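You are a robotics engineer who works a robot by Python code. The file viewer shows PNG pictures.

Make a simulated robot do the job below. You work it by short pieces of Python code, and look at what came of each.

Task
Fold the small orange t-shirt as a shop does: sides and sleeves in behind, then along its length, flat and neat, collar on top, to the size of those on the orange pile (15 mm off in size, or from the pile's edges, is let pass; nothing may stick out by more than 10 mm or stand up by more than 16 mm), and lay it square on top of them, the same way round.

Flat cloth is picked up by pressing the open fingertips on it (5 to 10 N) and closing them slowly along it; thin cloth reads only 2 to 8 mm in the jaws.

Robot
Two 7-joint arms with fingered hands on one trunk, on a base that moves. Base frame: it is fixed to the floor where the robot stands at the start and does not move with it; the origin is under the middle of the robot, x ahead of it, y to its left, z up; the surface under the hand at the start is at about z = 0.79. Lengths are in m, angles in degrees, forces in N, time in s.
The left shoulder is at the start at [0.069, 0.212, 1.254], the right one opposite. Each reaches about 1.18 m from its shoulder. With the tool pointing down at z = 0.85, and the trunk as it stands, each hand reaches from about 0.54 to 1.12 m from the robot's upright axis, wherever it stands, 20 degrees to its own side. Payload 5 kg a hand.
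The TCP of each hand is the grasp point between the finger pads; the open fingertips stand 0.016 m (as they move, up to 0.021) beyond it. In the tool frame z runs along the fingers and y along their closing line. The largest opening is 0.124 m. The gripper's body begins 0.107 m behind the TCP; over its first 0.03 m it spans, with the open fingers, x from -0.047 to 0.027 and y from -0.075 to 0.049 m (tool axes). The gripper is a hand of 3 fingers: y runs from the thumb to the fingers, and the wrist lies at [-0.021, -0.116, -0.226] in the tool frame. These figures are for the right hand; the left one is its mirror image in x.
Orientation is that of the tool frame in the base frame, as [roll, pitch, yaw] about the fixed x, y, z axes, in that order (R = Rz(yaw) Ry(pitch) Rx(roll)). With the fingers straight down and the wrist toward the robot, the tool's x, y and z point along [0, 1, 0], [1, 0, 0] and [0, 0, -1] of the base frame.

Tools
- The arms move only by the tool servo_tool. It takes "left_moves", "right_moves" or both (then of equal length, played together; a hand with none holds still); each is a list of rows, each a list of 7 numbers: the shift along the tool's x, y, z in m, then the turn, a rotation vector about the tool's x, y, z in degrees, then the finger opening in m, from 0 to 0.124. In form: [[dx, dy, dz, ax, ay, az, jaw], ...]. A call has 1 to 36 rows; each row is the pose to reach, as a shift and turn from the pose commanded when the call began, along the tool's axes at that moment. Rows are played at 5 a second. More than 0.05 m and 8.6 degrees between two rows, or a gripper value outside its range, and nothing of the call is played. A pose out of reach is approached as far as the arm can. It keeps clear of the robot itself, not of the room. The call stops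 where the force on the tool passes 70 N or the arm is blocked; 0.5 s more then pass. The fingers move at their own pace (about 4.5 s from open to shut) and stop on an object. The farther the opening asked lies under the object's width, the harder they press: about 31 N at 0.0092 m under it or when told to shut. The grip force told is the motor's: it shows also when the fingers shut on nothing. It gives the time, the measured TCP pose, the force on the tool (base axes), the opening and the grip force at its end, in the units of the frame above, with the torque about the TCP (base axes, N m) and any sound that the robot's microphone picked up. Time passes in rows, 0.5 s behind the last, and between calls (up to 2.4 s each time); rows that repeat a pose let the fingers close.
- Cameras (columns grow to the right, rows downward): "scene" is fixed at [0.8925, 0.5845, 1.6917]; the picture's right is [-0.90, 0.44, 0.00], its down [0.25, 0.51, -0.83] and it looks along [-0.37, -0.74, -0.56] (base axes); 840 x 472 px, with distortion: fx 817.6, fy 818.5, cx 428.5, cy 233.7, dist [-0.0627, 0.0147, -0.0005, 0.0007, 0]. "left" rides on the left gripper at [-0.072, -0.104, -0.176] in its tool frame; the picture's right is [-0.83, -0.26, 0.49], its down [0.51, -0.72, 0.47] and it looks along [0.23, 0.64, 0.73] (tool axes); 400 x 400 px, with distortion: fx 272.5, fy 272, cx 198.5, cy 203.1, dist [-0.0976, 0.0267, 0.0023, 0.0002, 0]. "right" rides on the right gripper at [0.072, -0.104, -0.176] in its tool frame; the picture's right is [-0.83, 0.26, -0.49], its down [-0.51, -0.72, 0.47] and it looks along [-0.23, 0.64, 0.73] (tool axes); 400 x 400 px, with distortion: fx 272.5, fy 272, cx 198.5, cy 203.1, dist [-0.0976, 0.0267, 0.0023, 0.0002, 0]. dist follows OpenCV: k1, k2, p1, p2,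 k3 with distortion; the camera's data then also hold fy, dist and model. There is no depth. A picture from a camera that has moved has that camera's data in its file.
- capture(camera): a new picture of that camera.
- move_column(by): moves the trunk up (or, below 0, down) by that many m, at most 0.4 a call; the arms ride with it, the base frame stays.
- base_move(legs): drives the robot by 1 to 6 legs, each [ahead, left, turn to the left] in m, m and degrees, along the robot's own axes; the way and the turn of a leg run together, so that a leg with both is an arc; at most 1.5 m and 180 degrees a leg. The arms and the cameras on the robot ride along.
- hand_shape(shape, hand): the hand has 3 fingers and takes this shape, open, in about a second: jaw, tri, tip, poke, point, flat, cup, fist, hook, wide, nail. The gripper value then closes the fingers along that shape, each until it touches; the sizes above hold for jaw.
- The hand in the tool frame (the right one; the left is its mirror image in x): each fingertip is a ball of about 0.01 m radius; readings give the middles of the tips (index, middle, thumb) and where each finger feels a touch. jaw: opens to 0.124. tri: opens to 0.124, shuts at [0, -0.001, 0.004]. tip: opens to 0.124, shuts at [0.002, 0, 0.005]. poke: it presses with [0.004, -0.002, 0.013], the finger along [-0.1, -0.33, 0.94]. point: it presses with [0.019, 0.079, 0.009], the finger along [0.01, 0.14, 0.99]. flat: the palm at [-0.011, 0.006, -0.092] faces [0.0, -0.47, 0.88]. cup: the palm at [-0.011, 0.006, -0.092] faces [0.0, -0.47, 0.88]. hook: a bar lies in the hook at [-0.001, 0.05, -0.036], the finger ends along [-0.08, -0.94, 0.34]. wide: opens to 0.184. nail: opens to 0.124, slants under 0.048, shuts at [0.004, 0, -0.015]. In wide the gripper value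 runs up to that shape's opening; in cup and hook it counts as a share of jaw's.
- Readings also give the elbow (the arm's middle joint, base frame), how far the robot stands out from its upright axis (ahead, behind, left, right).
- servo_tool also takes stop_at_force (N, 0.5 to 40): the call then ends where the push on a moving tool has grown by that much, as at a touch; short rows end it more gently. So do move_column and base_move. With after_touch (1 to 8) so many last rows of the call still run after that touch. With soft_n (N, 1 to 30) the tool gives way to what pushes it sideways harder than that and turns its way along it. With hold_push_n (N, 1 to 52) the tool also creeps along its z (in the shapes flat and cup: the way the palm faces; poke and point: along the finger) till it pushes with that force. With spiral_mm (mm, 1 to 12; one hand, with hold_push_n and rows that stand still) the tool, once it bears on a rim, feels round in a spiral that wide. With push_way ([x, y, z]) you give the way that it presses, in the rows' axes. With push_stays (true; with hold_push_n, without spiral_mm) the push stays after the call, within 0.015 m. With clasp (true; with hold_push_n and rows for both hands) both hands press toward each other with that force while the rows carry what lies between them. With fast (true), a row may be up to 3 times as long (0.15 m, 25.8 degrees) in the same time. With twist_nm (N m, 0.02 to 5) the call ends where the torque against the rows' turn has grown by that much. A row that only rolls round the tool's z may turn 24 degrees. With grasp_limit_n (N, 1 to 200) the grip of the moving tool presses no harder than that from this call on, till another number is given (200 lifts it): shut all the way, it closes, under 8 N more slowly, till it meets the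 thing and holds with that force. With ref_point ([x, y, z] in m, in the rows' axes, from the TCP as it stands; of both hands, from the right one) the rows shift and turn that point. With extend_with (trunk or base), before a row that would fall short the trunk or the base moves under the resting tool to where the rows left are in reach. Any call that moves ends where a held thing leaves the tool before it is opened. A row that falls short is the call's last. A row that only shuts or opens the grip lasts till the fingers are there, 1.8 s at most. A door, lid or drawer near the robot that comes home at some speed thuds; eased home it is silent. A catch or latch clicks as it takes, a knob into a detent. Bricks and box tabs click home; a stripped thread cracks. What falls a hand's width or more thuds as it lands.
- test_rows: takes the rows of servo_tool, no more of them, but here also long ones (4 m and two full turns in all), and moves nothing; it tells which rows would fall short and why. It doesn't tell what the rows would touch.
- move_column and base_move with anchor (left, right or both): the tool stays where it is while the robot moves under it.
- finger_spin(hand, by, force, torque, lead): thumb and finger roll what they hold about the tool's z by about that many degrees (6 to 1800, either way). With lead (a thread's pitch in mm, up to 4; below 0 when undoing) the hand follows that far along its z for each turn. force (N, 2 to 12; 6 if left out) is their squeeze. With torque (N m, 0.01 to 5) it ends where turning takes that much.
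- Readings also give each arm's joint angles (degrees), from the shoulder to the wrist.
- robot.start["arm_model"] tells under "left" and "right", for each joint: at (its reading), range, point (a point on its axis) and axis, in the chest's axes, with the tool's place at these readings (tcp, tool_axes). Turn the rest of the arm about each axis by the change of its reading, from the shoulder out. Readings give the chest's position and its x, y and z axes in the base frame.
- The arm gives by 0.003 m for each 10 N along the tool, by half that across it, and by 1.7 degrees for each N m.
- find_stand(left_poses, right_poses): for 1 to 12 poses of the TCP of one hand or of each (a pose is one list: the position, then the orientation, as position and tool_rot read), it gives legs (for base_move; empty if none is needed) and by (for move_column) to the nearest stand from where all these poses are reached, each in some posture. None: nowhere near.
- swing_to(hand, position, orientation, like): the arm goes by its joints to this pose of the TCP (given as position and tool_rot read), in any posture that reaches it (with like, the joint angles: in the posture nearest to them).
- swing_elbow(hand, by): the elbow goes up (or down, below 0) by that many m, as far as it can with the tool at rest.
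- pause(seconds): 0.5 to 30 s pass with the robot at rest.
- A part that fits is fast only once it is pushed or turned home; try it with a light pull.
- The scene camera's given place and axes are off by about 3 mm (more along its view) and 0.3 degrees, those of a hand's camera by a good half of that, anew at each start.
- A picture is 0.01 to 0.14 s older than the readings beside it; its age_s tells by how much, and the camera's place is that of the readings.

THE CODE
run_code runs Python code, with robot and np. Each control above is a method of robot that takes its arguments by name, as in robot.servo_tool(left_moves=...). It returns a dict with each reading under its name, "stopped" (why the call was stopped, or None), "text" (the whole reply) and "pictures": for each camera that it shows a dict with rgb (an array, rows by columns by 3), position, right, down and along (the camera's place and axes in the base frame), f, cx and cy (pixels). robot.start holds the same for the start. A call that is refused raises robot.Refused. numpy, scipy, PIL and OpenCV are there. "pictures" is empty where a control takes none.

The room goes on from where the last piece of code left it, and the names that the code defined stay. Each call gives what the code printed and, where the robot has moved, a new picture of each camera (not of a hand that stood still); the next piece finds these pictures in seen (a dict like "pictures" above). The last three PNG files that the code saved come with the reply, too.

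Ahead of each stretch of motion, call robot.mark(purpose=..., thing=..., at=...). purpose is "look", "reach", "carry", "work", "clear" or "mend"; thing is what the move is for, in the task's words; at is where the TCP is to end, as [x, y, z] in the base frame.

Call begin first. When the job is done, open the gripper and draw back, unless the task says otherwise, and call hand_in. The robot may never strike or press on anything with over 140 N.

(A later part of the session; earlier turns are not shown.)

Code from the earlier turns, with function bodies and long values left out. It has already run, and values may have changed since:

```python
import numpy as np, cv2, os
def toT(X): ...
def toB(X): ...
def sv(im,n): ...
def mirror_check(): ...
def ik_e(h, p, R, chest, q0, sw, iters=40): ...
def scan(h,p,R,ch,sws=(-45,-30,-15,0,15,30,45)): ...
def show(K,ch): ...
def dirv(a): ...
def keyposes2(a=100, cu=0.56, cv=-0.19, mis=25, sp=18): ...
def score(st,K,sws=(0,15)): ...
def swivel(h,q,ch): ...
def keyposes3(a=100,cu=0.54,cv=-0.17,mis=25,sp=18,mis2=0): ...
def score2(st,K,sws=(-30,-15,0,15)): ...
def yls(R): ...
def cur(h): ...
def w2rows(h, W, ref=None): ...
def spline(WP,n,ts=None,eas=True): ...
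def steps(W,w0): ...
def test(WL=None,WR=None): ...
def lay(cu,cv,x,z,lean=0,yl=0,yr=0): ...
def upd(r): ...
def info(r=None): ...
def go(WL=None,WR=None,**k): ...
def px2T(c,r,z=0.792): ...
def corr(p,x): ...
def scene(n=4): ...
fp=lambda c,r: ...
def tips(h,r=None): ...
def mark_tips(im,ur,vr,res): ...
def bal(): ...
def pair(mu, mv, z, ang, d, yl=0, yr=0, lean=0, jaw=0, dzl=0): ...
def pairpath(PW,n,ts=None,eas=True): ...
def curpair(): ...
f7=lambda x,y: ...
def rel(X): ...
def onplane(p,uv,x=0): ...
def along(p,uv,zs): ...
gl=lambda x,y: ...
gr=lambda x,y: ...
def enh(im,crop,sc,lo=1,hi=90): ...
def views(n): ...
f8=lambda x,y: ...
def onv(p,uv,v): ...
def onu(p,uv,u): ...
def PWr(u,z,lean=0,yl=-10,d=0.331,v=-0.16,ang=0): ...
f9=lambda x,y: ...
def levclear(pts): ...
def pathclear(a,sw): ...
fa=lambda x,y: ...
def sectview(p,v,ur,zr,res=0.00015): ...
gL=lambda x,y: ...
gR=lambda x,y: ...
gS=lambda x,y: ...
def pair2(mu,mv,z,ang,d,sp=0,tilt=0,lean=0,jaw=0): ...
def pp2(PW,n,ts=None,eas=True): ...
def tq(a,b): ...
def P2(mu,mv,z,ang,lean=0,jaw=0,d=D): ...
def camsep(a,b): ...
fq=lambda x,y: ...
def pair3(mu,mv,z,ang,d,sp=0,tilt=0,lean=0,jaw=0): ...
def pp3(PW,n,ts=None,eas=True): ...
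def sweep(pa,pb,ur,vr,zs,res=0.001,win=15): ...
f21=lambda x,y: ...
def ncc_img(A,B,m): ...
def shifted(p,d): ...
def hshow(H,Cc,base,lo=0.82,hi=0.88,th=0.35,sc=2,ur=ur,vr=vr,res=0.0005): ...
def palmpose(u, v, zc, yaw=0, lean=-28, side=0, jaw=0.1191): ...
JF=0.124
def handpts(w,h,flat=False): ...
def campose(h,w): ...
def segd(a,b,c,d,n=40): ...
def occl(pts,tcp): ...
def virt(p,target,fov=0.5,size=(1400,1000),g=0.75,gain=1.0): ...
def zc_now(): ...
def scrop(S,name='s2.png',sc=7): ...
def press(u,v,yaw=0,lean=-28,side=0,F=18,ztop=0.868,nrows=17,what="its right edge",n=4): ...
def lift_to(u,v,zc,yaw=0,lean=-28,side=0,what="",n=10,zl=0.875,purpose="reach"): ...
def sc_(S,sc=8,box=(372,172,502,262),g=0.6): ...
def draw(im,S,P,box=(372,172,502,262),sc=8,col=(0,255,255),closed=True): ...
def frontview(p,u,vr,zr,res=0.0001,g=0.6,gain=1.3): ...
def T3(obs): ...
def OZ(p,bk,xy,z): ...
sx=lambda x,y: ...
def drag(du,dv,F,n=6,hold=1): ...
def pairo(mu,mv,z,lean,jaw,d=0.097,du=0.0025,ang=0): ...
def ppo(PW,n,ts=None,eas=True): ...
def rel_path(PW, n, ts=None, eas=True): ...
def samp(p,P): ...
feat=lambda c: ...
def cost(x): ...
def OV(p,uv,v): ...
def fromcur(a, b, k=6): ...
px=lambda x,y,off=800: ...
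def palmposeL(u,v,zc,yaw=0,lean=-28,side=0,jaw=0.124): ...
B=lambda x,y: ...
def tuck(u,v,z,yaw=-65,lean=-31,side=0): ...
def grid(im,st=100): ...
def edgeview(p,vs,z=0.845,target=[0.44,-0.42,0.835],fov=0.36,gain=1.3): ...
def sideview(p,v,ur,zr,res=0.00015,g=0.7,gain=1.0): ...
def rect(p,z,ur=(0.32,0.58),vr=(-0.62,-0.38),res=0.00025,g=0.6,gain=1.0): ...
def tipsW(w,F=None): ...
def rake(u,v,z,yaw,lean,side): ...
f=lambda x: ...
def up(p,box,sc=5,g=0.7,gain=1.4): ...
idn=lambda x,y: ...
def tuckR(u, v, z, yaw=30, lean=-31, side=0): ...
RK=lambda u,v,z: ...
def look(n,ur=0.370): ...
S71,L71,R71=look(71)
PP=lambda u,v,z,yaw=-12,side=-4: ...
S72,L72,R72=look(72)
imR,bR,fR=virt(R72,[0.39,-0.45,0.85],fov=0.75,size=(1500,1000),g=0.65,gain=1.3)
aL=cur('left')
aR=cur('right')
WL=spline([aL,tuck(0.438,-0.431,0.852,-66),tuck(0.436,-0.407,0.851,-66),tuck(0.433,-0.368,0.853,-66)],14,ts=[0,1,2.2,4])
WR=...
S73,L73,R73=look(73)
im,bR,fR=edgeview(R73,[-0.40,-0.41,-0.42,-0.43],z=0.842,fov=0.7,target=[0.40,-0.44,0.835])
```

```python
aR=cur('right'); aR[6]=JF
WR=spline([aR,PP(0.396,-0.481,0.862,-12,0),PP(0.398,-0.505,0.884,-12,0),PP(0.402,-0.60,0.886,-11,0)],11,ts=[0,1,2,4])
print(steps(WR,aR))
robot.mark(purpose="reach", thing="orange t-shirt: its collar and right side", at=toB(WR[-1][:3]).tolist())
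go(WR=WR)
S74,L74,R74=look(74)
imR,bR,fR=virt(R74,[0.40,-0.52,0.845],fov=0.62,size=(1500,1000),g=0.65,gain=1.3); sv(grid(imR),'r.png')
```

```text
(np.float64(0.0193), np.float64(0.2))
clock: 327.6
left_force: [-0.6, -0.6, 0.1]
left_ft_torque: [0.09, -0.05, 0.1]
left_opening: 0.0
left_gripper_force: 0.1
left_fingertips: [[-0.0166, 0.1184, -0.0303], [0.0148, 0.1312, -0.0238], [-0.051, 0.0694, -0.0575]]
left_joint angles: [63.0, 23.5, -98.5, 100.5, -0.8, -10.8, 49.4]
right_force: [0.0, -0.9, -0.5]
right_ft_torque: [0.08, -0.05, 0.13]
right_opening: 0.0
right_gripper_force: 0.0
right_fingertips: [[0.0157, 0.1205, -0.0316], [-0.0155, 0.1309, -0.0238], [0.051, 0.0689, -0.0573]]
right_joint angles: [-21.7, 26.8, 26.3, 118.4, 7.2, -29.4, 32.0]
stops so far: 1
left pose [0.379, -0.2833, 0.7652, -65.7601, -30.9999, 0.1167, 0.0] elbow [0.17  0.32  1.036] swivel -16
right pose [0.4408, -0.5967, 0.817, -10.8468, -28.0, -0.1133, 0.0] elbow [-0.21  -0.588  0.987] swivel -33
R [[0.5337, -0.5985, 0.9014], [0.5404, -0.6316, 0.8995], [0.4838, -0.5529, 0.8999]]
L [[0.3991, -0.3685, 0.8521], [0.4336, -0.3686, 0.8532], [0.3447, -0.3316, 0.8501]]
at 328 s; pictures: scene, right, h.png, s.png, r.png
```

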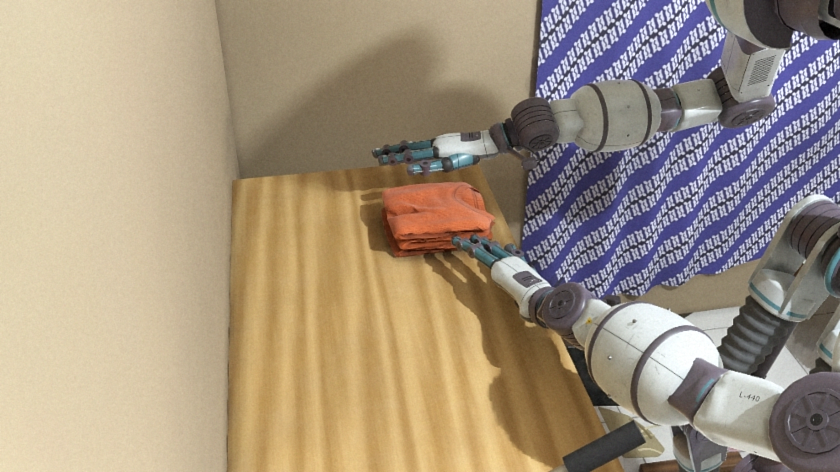

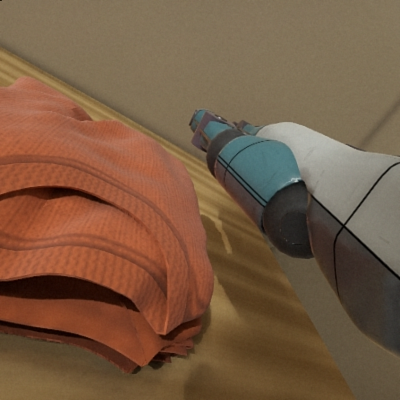

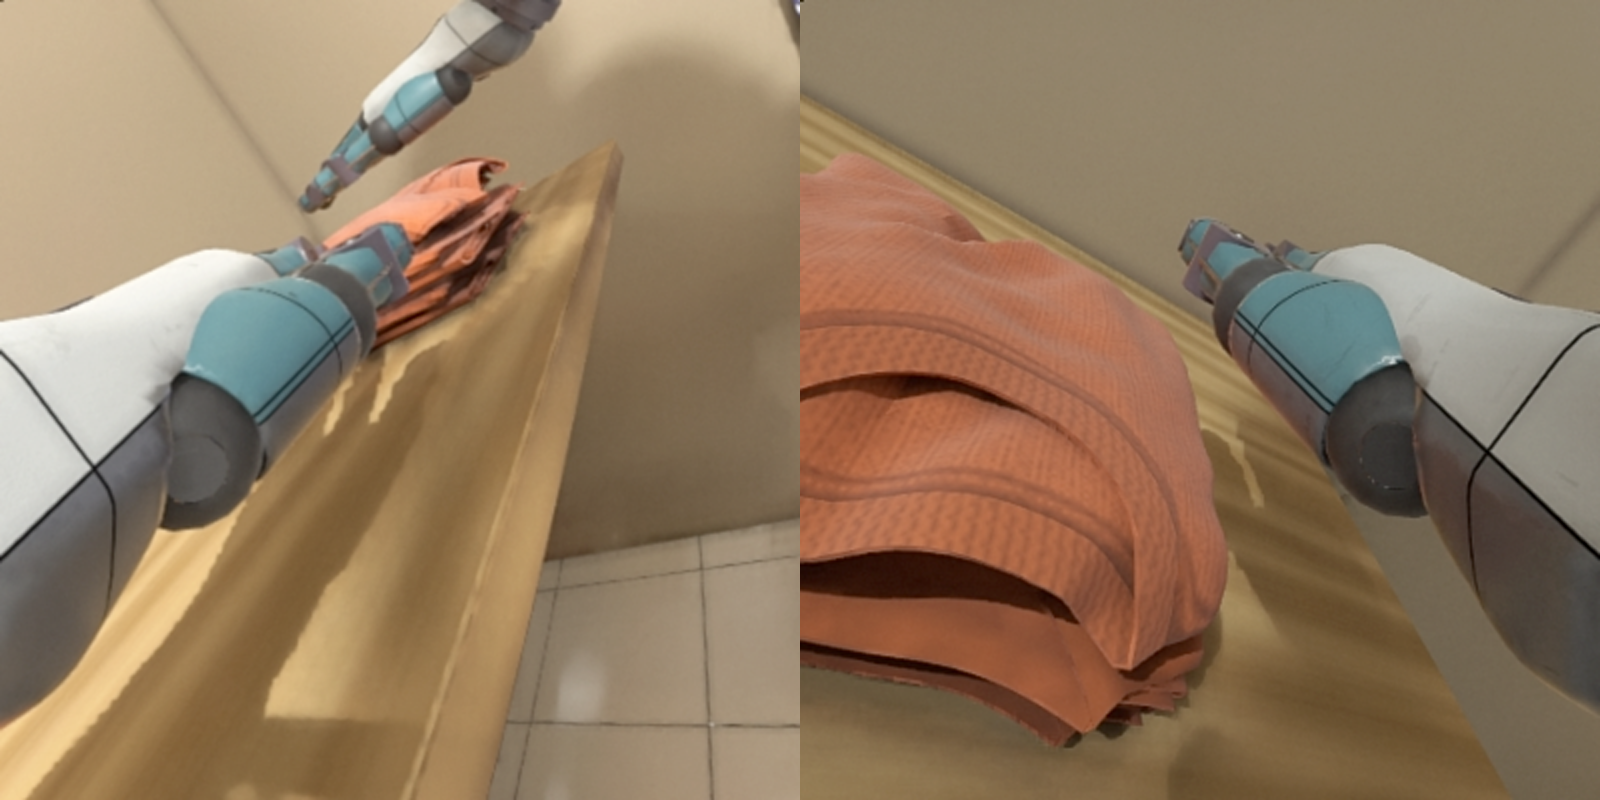

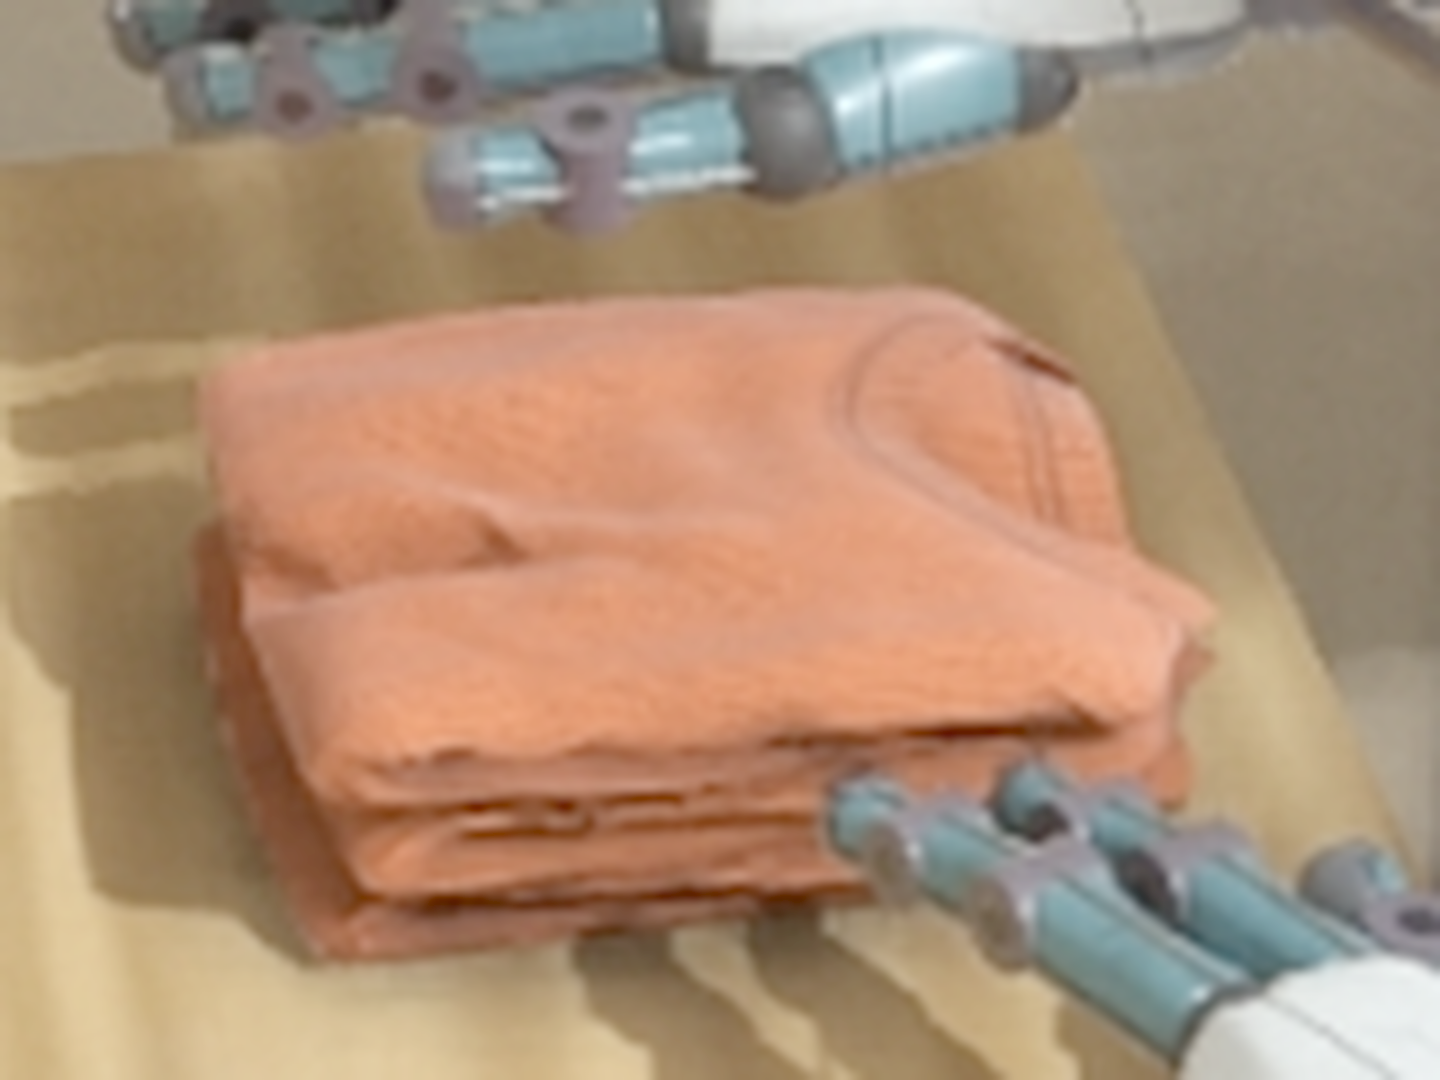

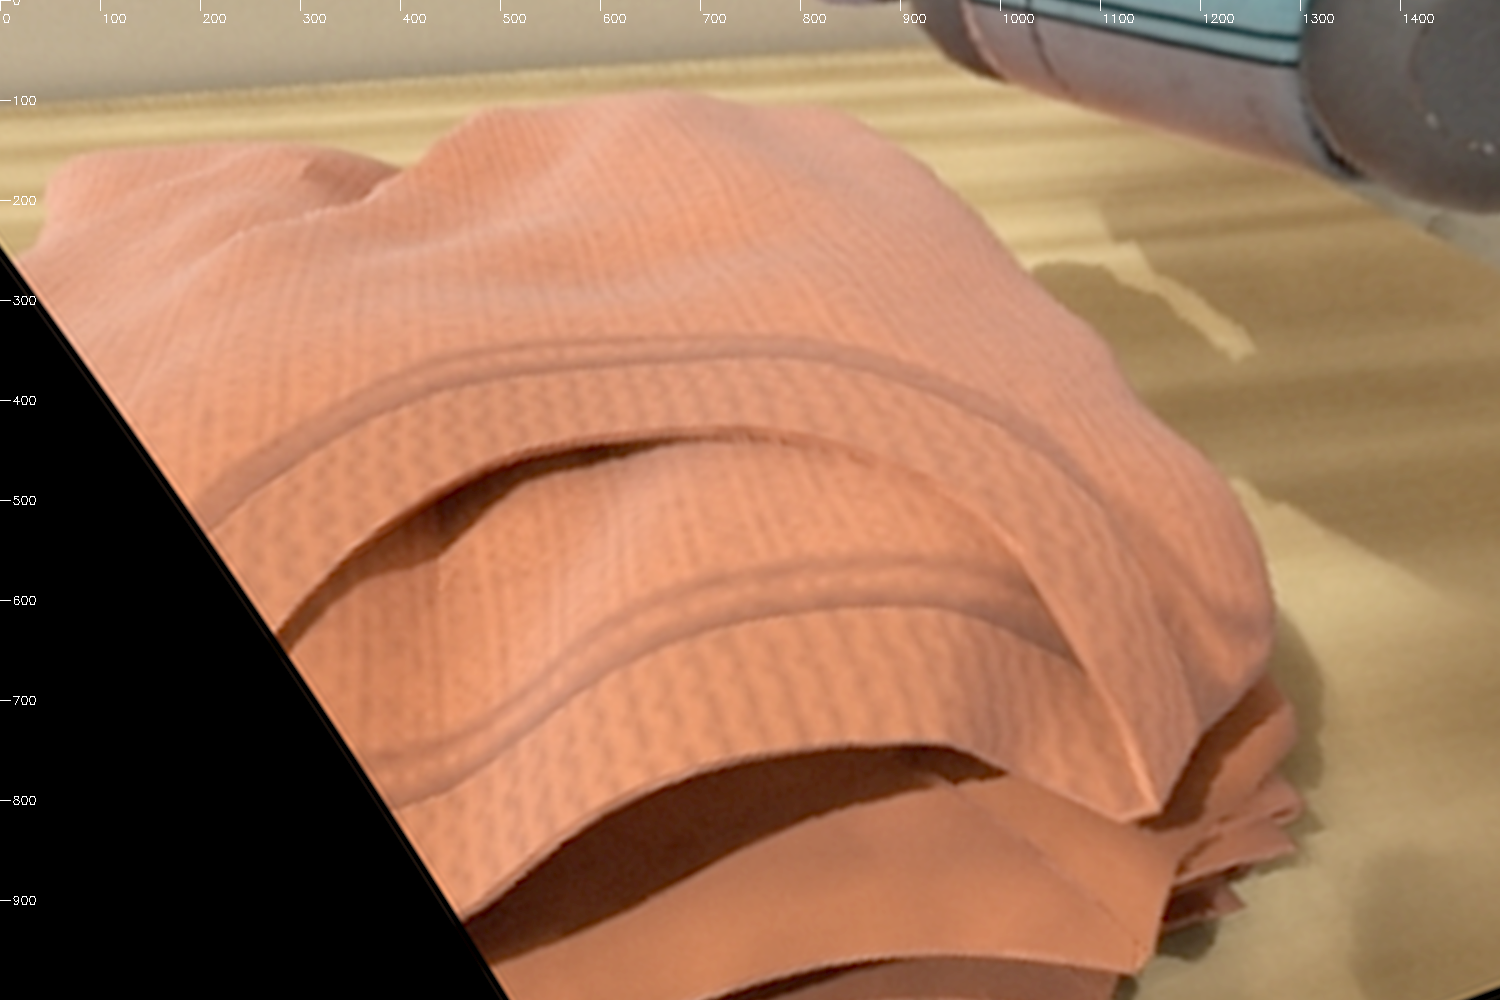

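```python
imL,bL,fL=virt(L74,[0.39,-0.49,0.845],fov=0.22,size=(1400,900),g=0.75); imL=grid(imL)
for z in (0.85,0.86,0.87):
    for x,y in fL([[u,-0.52,z] for u in np.arange(0.34,0.50,0.01)]): cv2.circle(imL,(int(x),int(y)),2,(0,255,0),-1)
sv(imL,'l.png'); print(toT(L74['position']))
imS,bS,fS=virt(S74,[0.45,-0.49,0.84],fov=0.082,size=(1400,1000),g=0.55); im=grid(imS)
Q=fS([[u,v,0.845] for u,v in [[0.346,-0.413],[0.542,-0.413],[0.542,-0.582],[0.346,-0.582],[0.346,-0.413]]]).astype(int)
for a,b in zip(Q[:-1],Q[1:]): cv2.line(im,tuple(a),tuple(b),(0,255,0),1)
sv(im,'s.png')
```

```text
[ 0.23808062 -0.14989723  0.8622    ]
at 328 s; pictures: l.png, s.png
```

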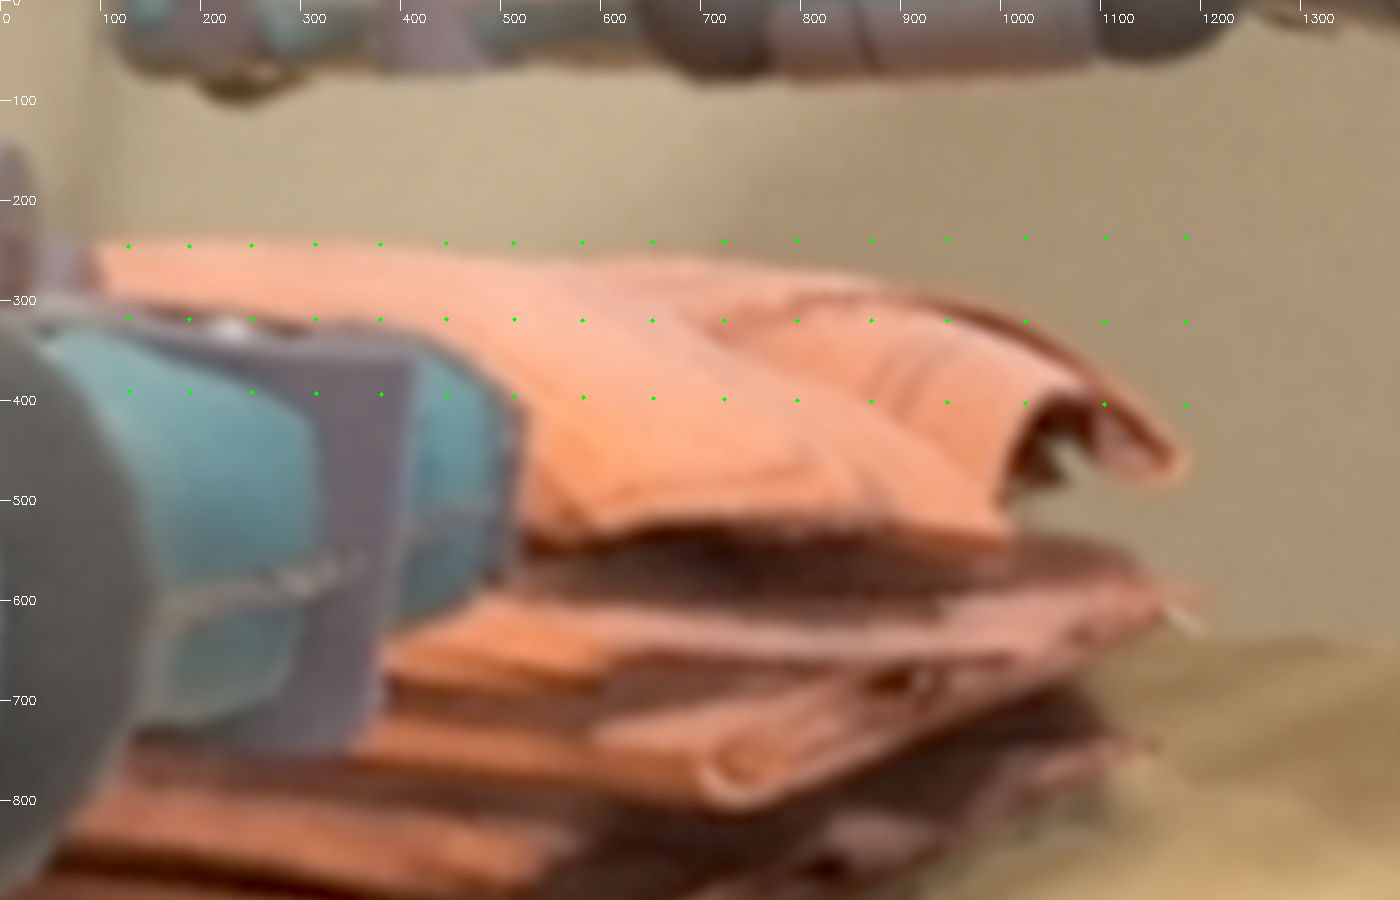

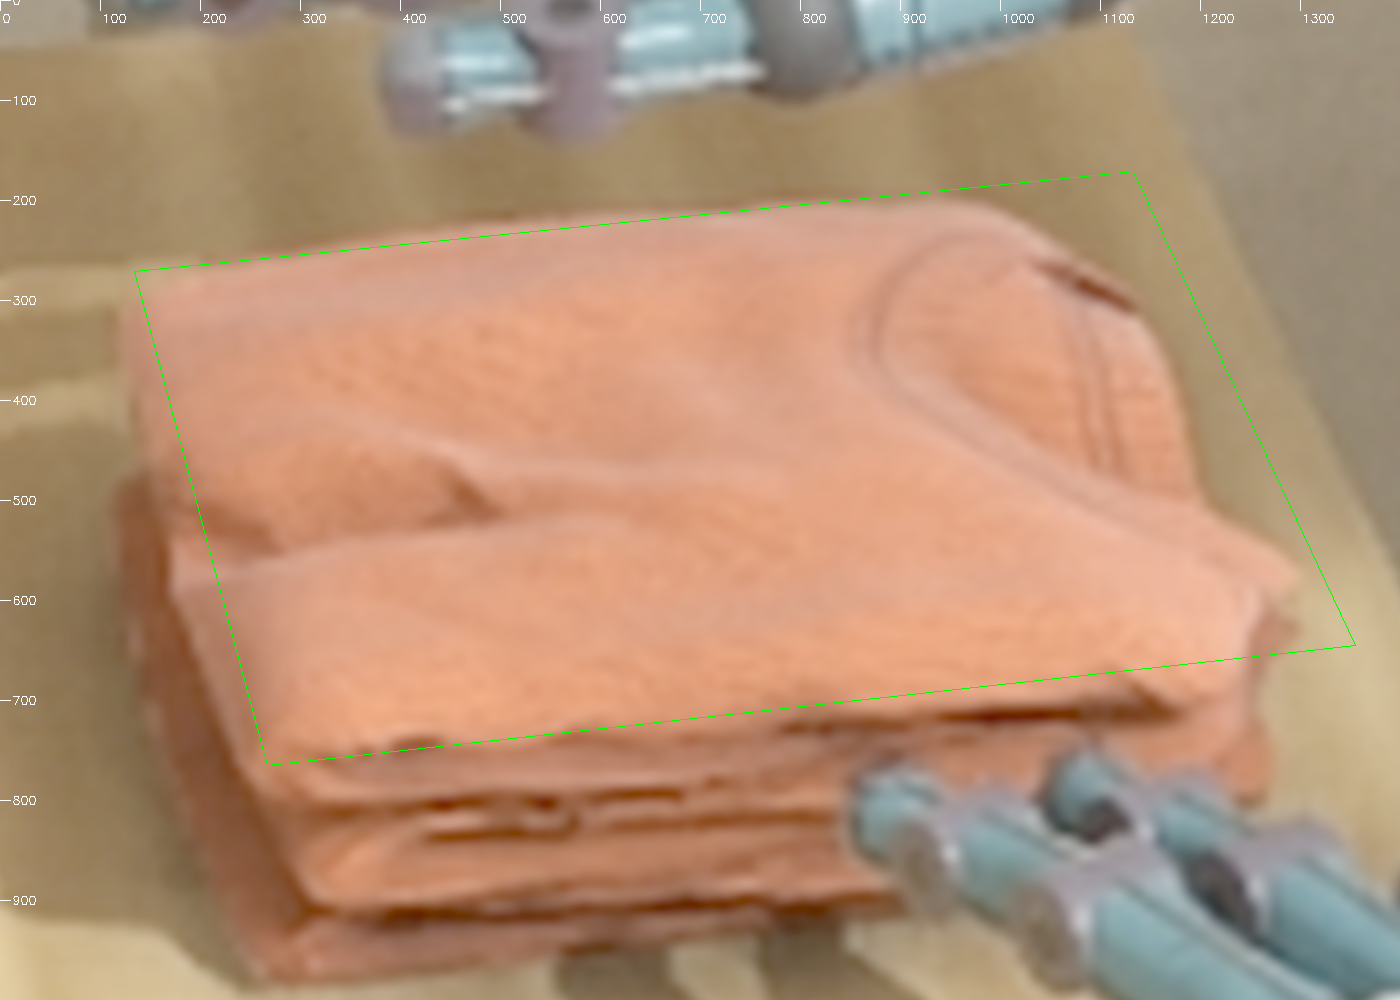

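```python
aR=cur('right'); aR[6]=JF
WR=spline([aR,PP(0.411,-0.566,0.877,-13,-1),PP(0.413,-0.561,0.860,-13,-1),PP(0.413,-0.561,0.8385,-13,-1)],10,ts=[0,1.3,2.2,3.5])
WR=np.vstack([WR,[WR[-1]]*6])
robot.mark(purpose="work", thing="orange t-shirt: press the middle flat", at=toB(WR[-1][:3]).tolist())
go(WR=WR,stop_at_force=7)
S75,L75,R75=look(75); print(zc_now())
sv(frontview(R75,0.372,(-0.60,-0.42),(0.80,0.885),res=0.00012,g=0.6,gain=1.4),'f.png')
```

```text
clock: 332.3
left_force: [-0.6, -0.6, 0.1]
left_mean force: [-0.64, -0.59, 0.08]
left_ft_torque: [0.09, -0.07, 0.11]
left_opening: 0.0
left_gripper_force: 0.0
left_fingertips: [[-0.0166, 0.1184, -0.0303], [0.0148, 0.1312, -0.0238], [-0.051, 0.0694, -0.0575]]
left_joint angles: [63.0, 23.5, -98.5, 100.5, -0.8, -10.9, 49.4]
right_force: [-0.3, 0.2, 2.7]
right_mean force: [-0.19, 0.18, 2.92]
right_ft_torque: [0.12, -0.06, 0.14]
right_opening: 0.0
right_gripper_force: 0.1
right_fingertips: [[0.0157, 0.1205, -0.0316], [-0.0155, 0.1309, -0.0238], [0.0505, 0.07, -0.0577]]
right_joint angles: [-15.6, 19.0, 22.0, 115.3, -2.1, -30.1, 31.5]
stops so far: 1
left pose [0.3789, -0.283, 0.7653, -65.7601, -30.9999, 0.1167, 0.0] elbow [0.171 0.32  1.036] swivel -16
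right pose [0.452, -0.5596, 0.7706, -13.5294, -27.8977, -0.7921, 0.0] elbow [-0.196 -0.523  0.94 ] swivel -45
R [[0.5451, -0.5653, 0.8547], [0.55, -0.5987, 0.8531], [0.4982, -0.5179, 0.8537]]
L [[0.3989, -0.3682, 0.8522], [0.4335, -0.3683, 0.8533], [0.3445, -0.3313, 0.8502]]
[ 0.41289308 -0.56033021  0.83984334]
at 332 s; pictures: scene, right, h.png, s.png, f.png
```

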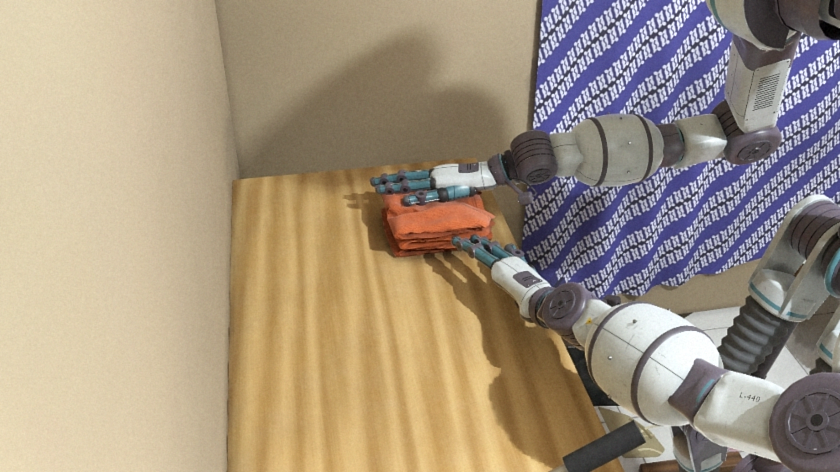

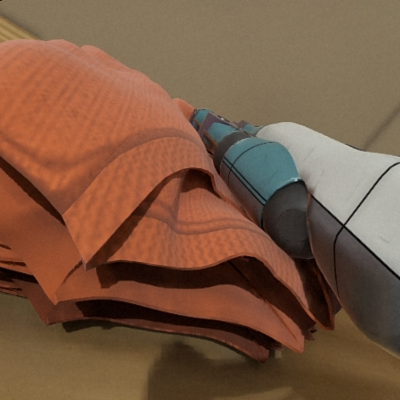

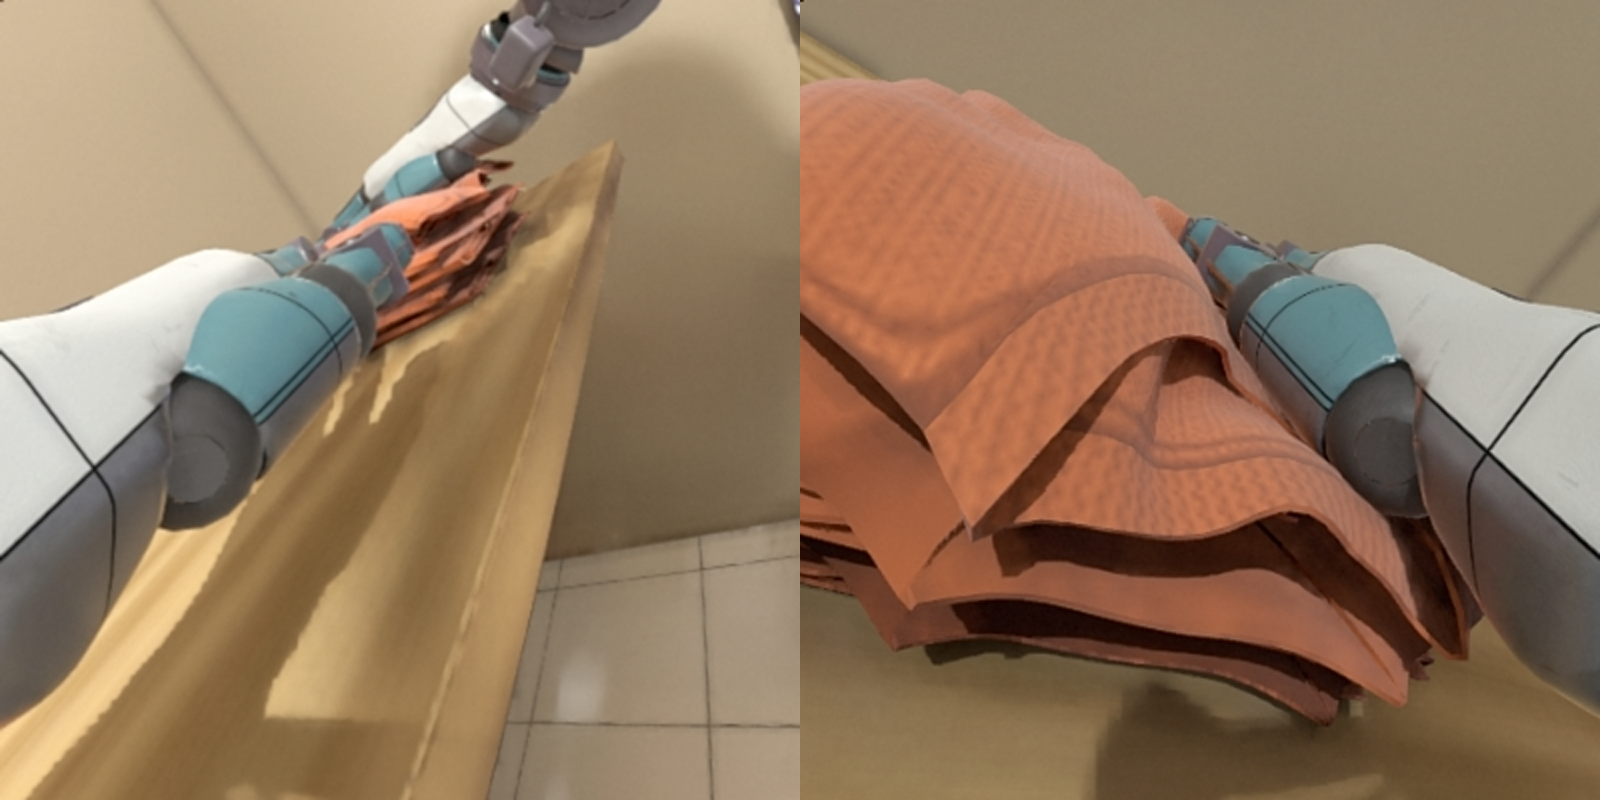

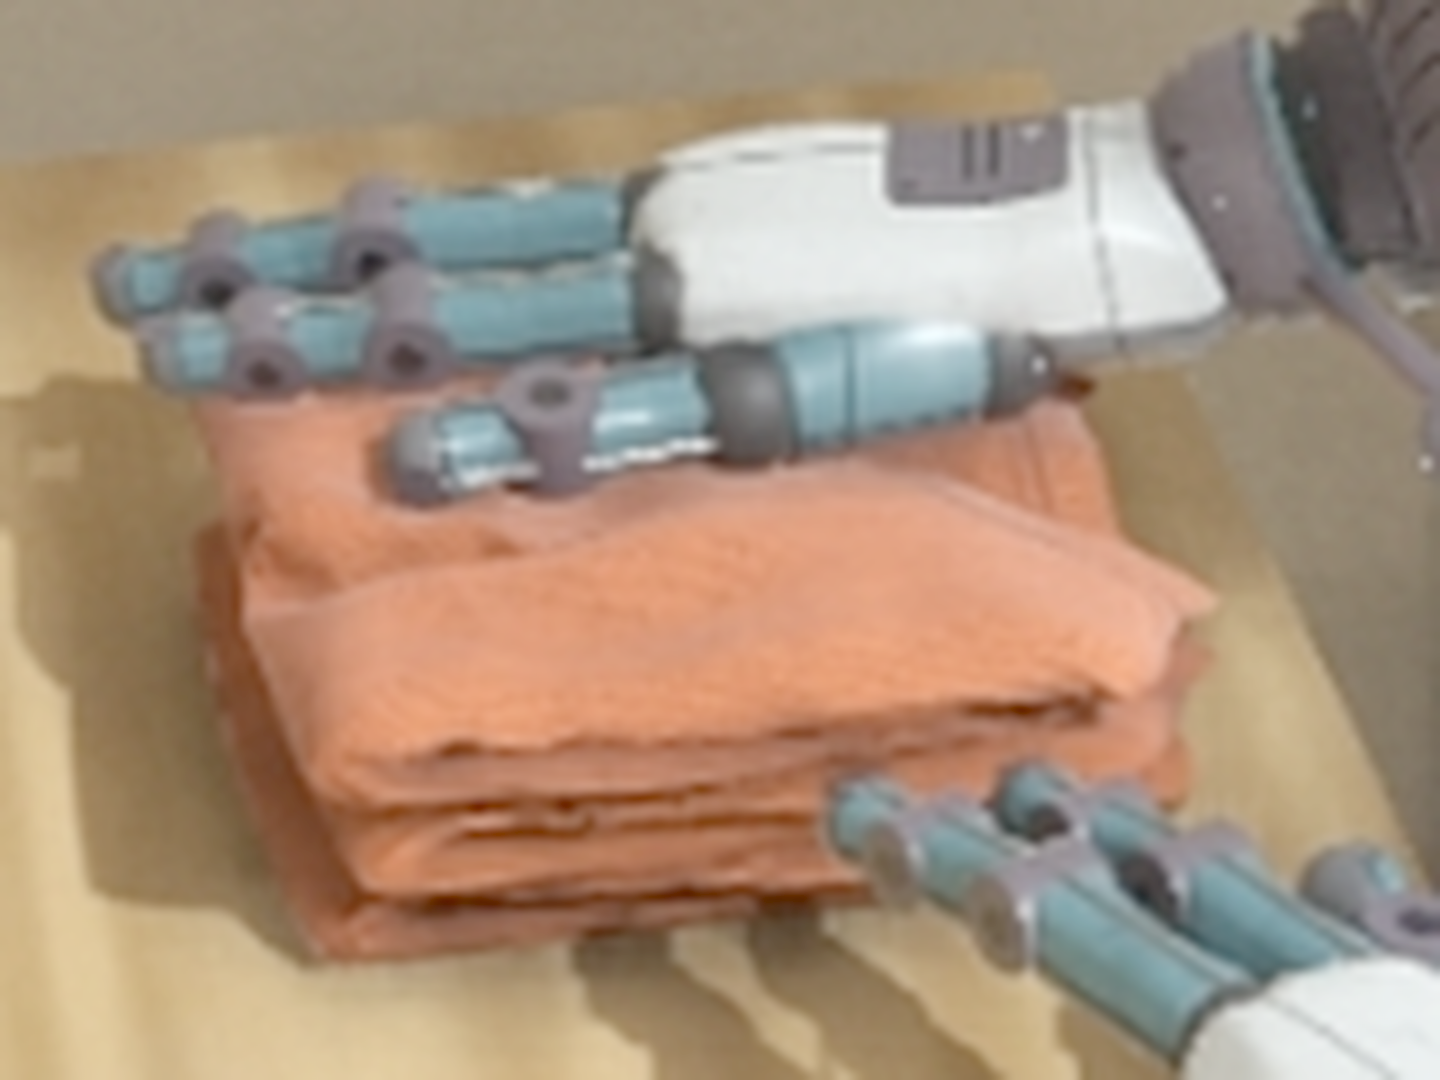

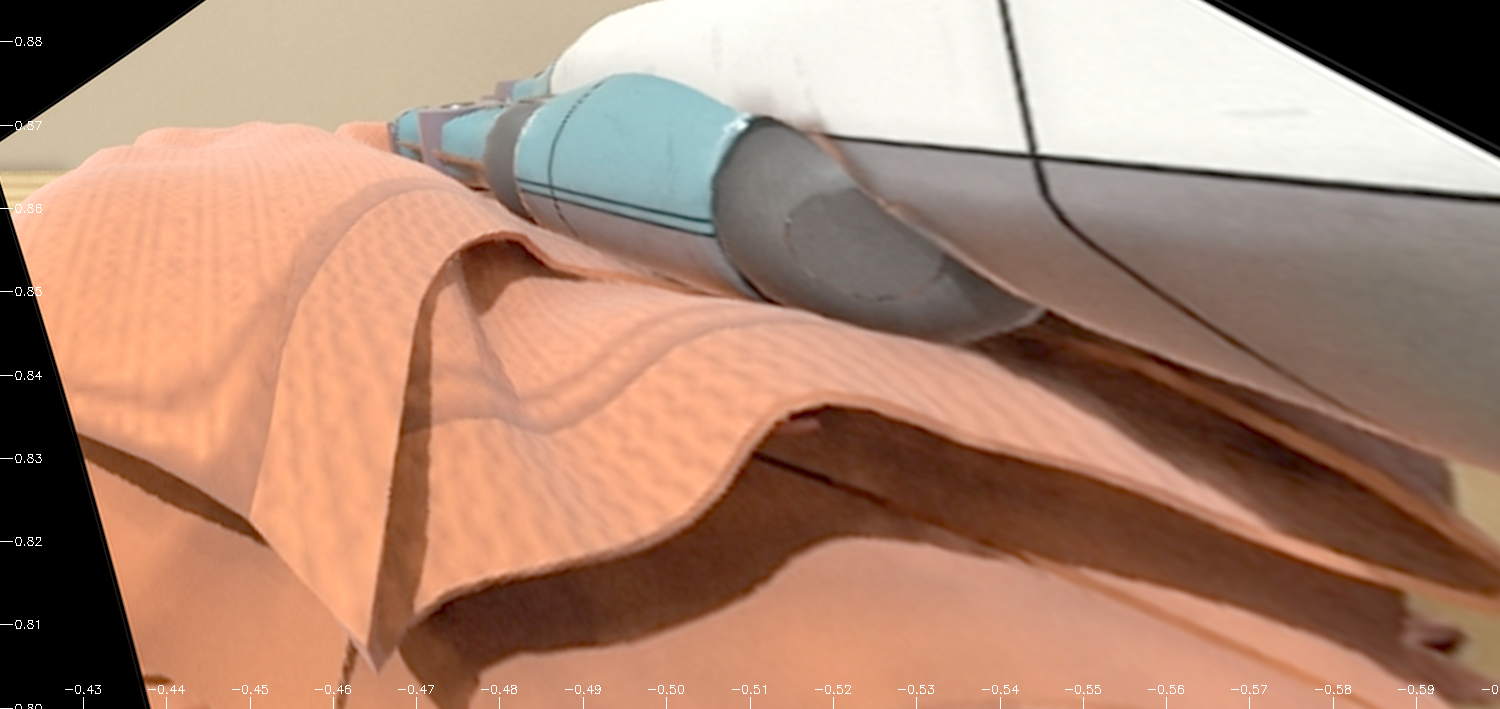

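```python
aR=cur('right'); aR[6]=JF
WR=spline([aR,PP(0.413,-0.560,0.862,-13,-1),PP(0.414,-0.545,0.875,-13,0),PP(0.415,-0.520,0.872,-13,0),PP(0.415,-0.515,0.856,-13,0),PP(0.415,-0.515,0.8375,-13,0)],12,ts=[0,1,1.8,2.7,3.5,4.7])
WR=np.vstack([WR,[WR[-1]]*6])
robot.mark(purpose="work", thing="orange t-shirt: press the middle flat", at=toB(WR[-1][:3]).tolist())
r=go(WR=WR); print(zc_now())
aR=cur('right'); aR[6]=JF
WR=spline([aR,PP(0.415,-0.515,0.862,-13,0),PP(0.413,-0.522,0.886,-13,0)],5)
robot.mark(purpose="clear", thing="orange t-shirt", at=toB(WR[-1][:3]).tolist())
go(WR=WR)
S76,L76,R76=look(76)
def hview(L,v=-0.50,target=[0.40,-0.49,0.845],fov=0.22):
    im,b,f=virt(L,target,fov=fov,size=(1400,800),g=0.75); im=grid(im)
    for z in (0.84,0.85,0.86,0.87):
        for x,y in f([[u,v,z] for u in np.arange(0.34,0.56,0.01)]): cv2.circle(im,(int(x),int(y)),2,(0,255,0),-1)
    return im
sv(hview(L76),'l.png')
```

```text
clock: 336.2
left_force: [-0.6, -0.6, 0.2]
left_mean force: [-0.64, -0.66, 0.11]
left_ft_torque: [0.1, -0.06, 0.1]
left_opening: 0.0
left_gripper_force: 0.0
left_fingertips: [[-0.0166, 0.1184, -0.0303], [0.0148, 0.1312, -0.0238], [-0.051, 0.0694, -0.0575]]
left_joint angles: [63.0, 23.5, -98.5, 100.5, -0.8, -10.9, 49.4]
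right_force: [0.1, -2.0, 3.9]
right_mean force: [0.16, -2.07, 4.0]
right_ft_torque: [0.34, 0.04, 0.17]
right_opening: 0.0
right_gripper_force: 0.0
right_fingertips: [[0.0157, 0.1205, -0.0316], [-0.0155, 0.1309, -0.0238], [0.0512, 0.0687, -0.0577]]
right_joint angles: [-13.9, 15.7, 19.2, 117.1, -4.6, -31.8, 30.5]
stops so far: 1
left pose [0.3789, -0.283, 0.7653, -65.7601, -30.9999, 0.1167, 0.0] elbow [0.171 0.32  1.036] swivel -16
right pose [0.4546, -0.5129, 0.7679, -12.9046, -27.5998, 0.2257, 0.0] elbow [-0.195 -0.495  0.926] swivel -51
[ 0.41556205 -0.51551977  0.83717227]
clock: 337.8
left_force: [-0.6, -0.7, 0.3]
left_ft_torque: [0.12, -0.05, 0.11]
left_opening: 0.0
left_gripper_force: 0.2
left_fingertips: [[-0.0166, 0.1184, -0.0303], [0.0148, 0.1312, -0.0238], [-0.051, 0.0694, -0.0575]]
left_joint angles: [62.9, 23.4, -98.5, 100.4, -0.8, -10.8, 49.4]
right_force: [-0.2, -0.8, -0.7]
right_ft_torque: [0.06, -0.09, 0.15]
right_opening: 0.0
right_gripper_force: 0.1
right_fingertips: [[0.0157, 0.1205, -0.0316], [-0.0155, 0.1309, -0.0238], [0.0512, 0.0687, -0.0577]]
right_joint angles: [-15.4, 18.2, 20.8, 122.5, -2.5, -36.4, 30.8]
stops so far: 1
left pose [0.3792, -0.283, 0.7656, -65.9202, -30.9998, 0.2333, 0.0] elbow [0.17  0.319 1.037] swivel -16
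right pose [0.4523, -0.5195, 0.8165, -12.6855, -28.1993, -0.4539, 0.0] elbow [-0.197 -0.516  0.938] swivel -49
R [[0.5449, -0.524, 0.9012], [0.5504, -0.5573, 0.8994], [0.4963, -0.4765, 0.8995]]
L [[0.3989, -0.3682, 0.8525], [0.4335, -0.3684, 0.8536], [0.3446, -0.3312, 0.8505]]
at 338 s; pictures: scene, right, h.png, s.png, l.png
```

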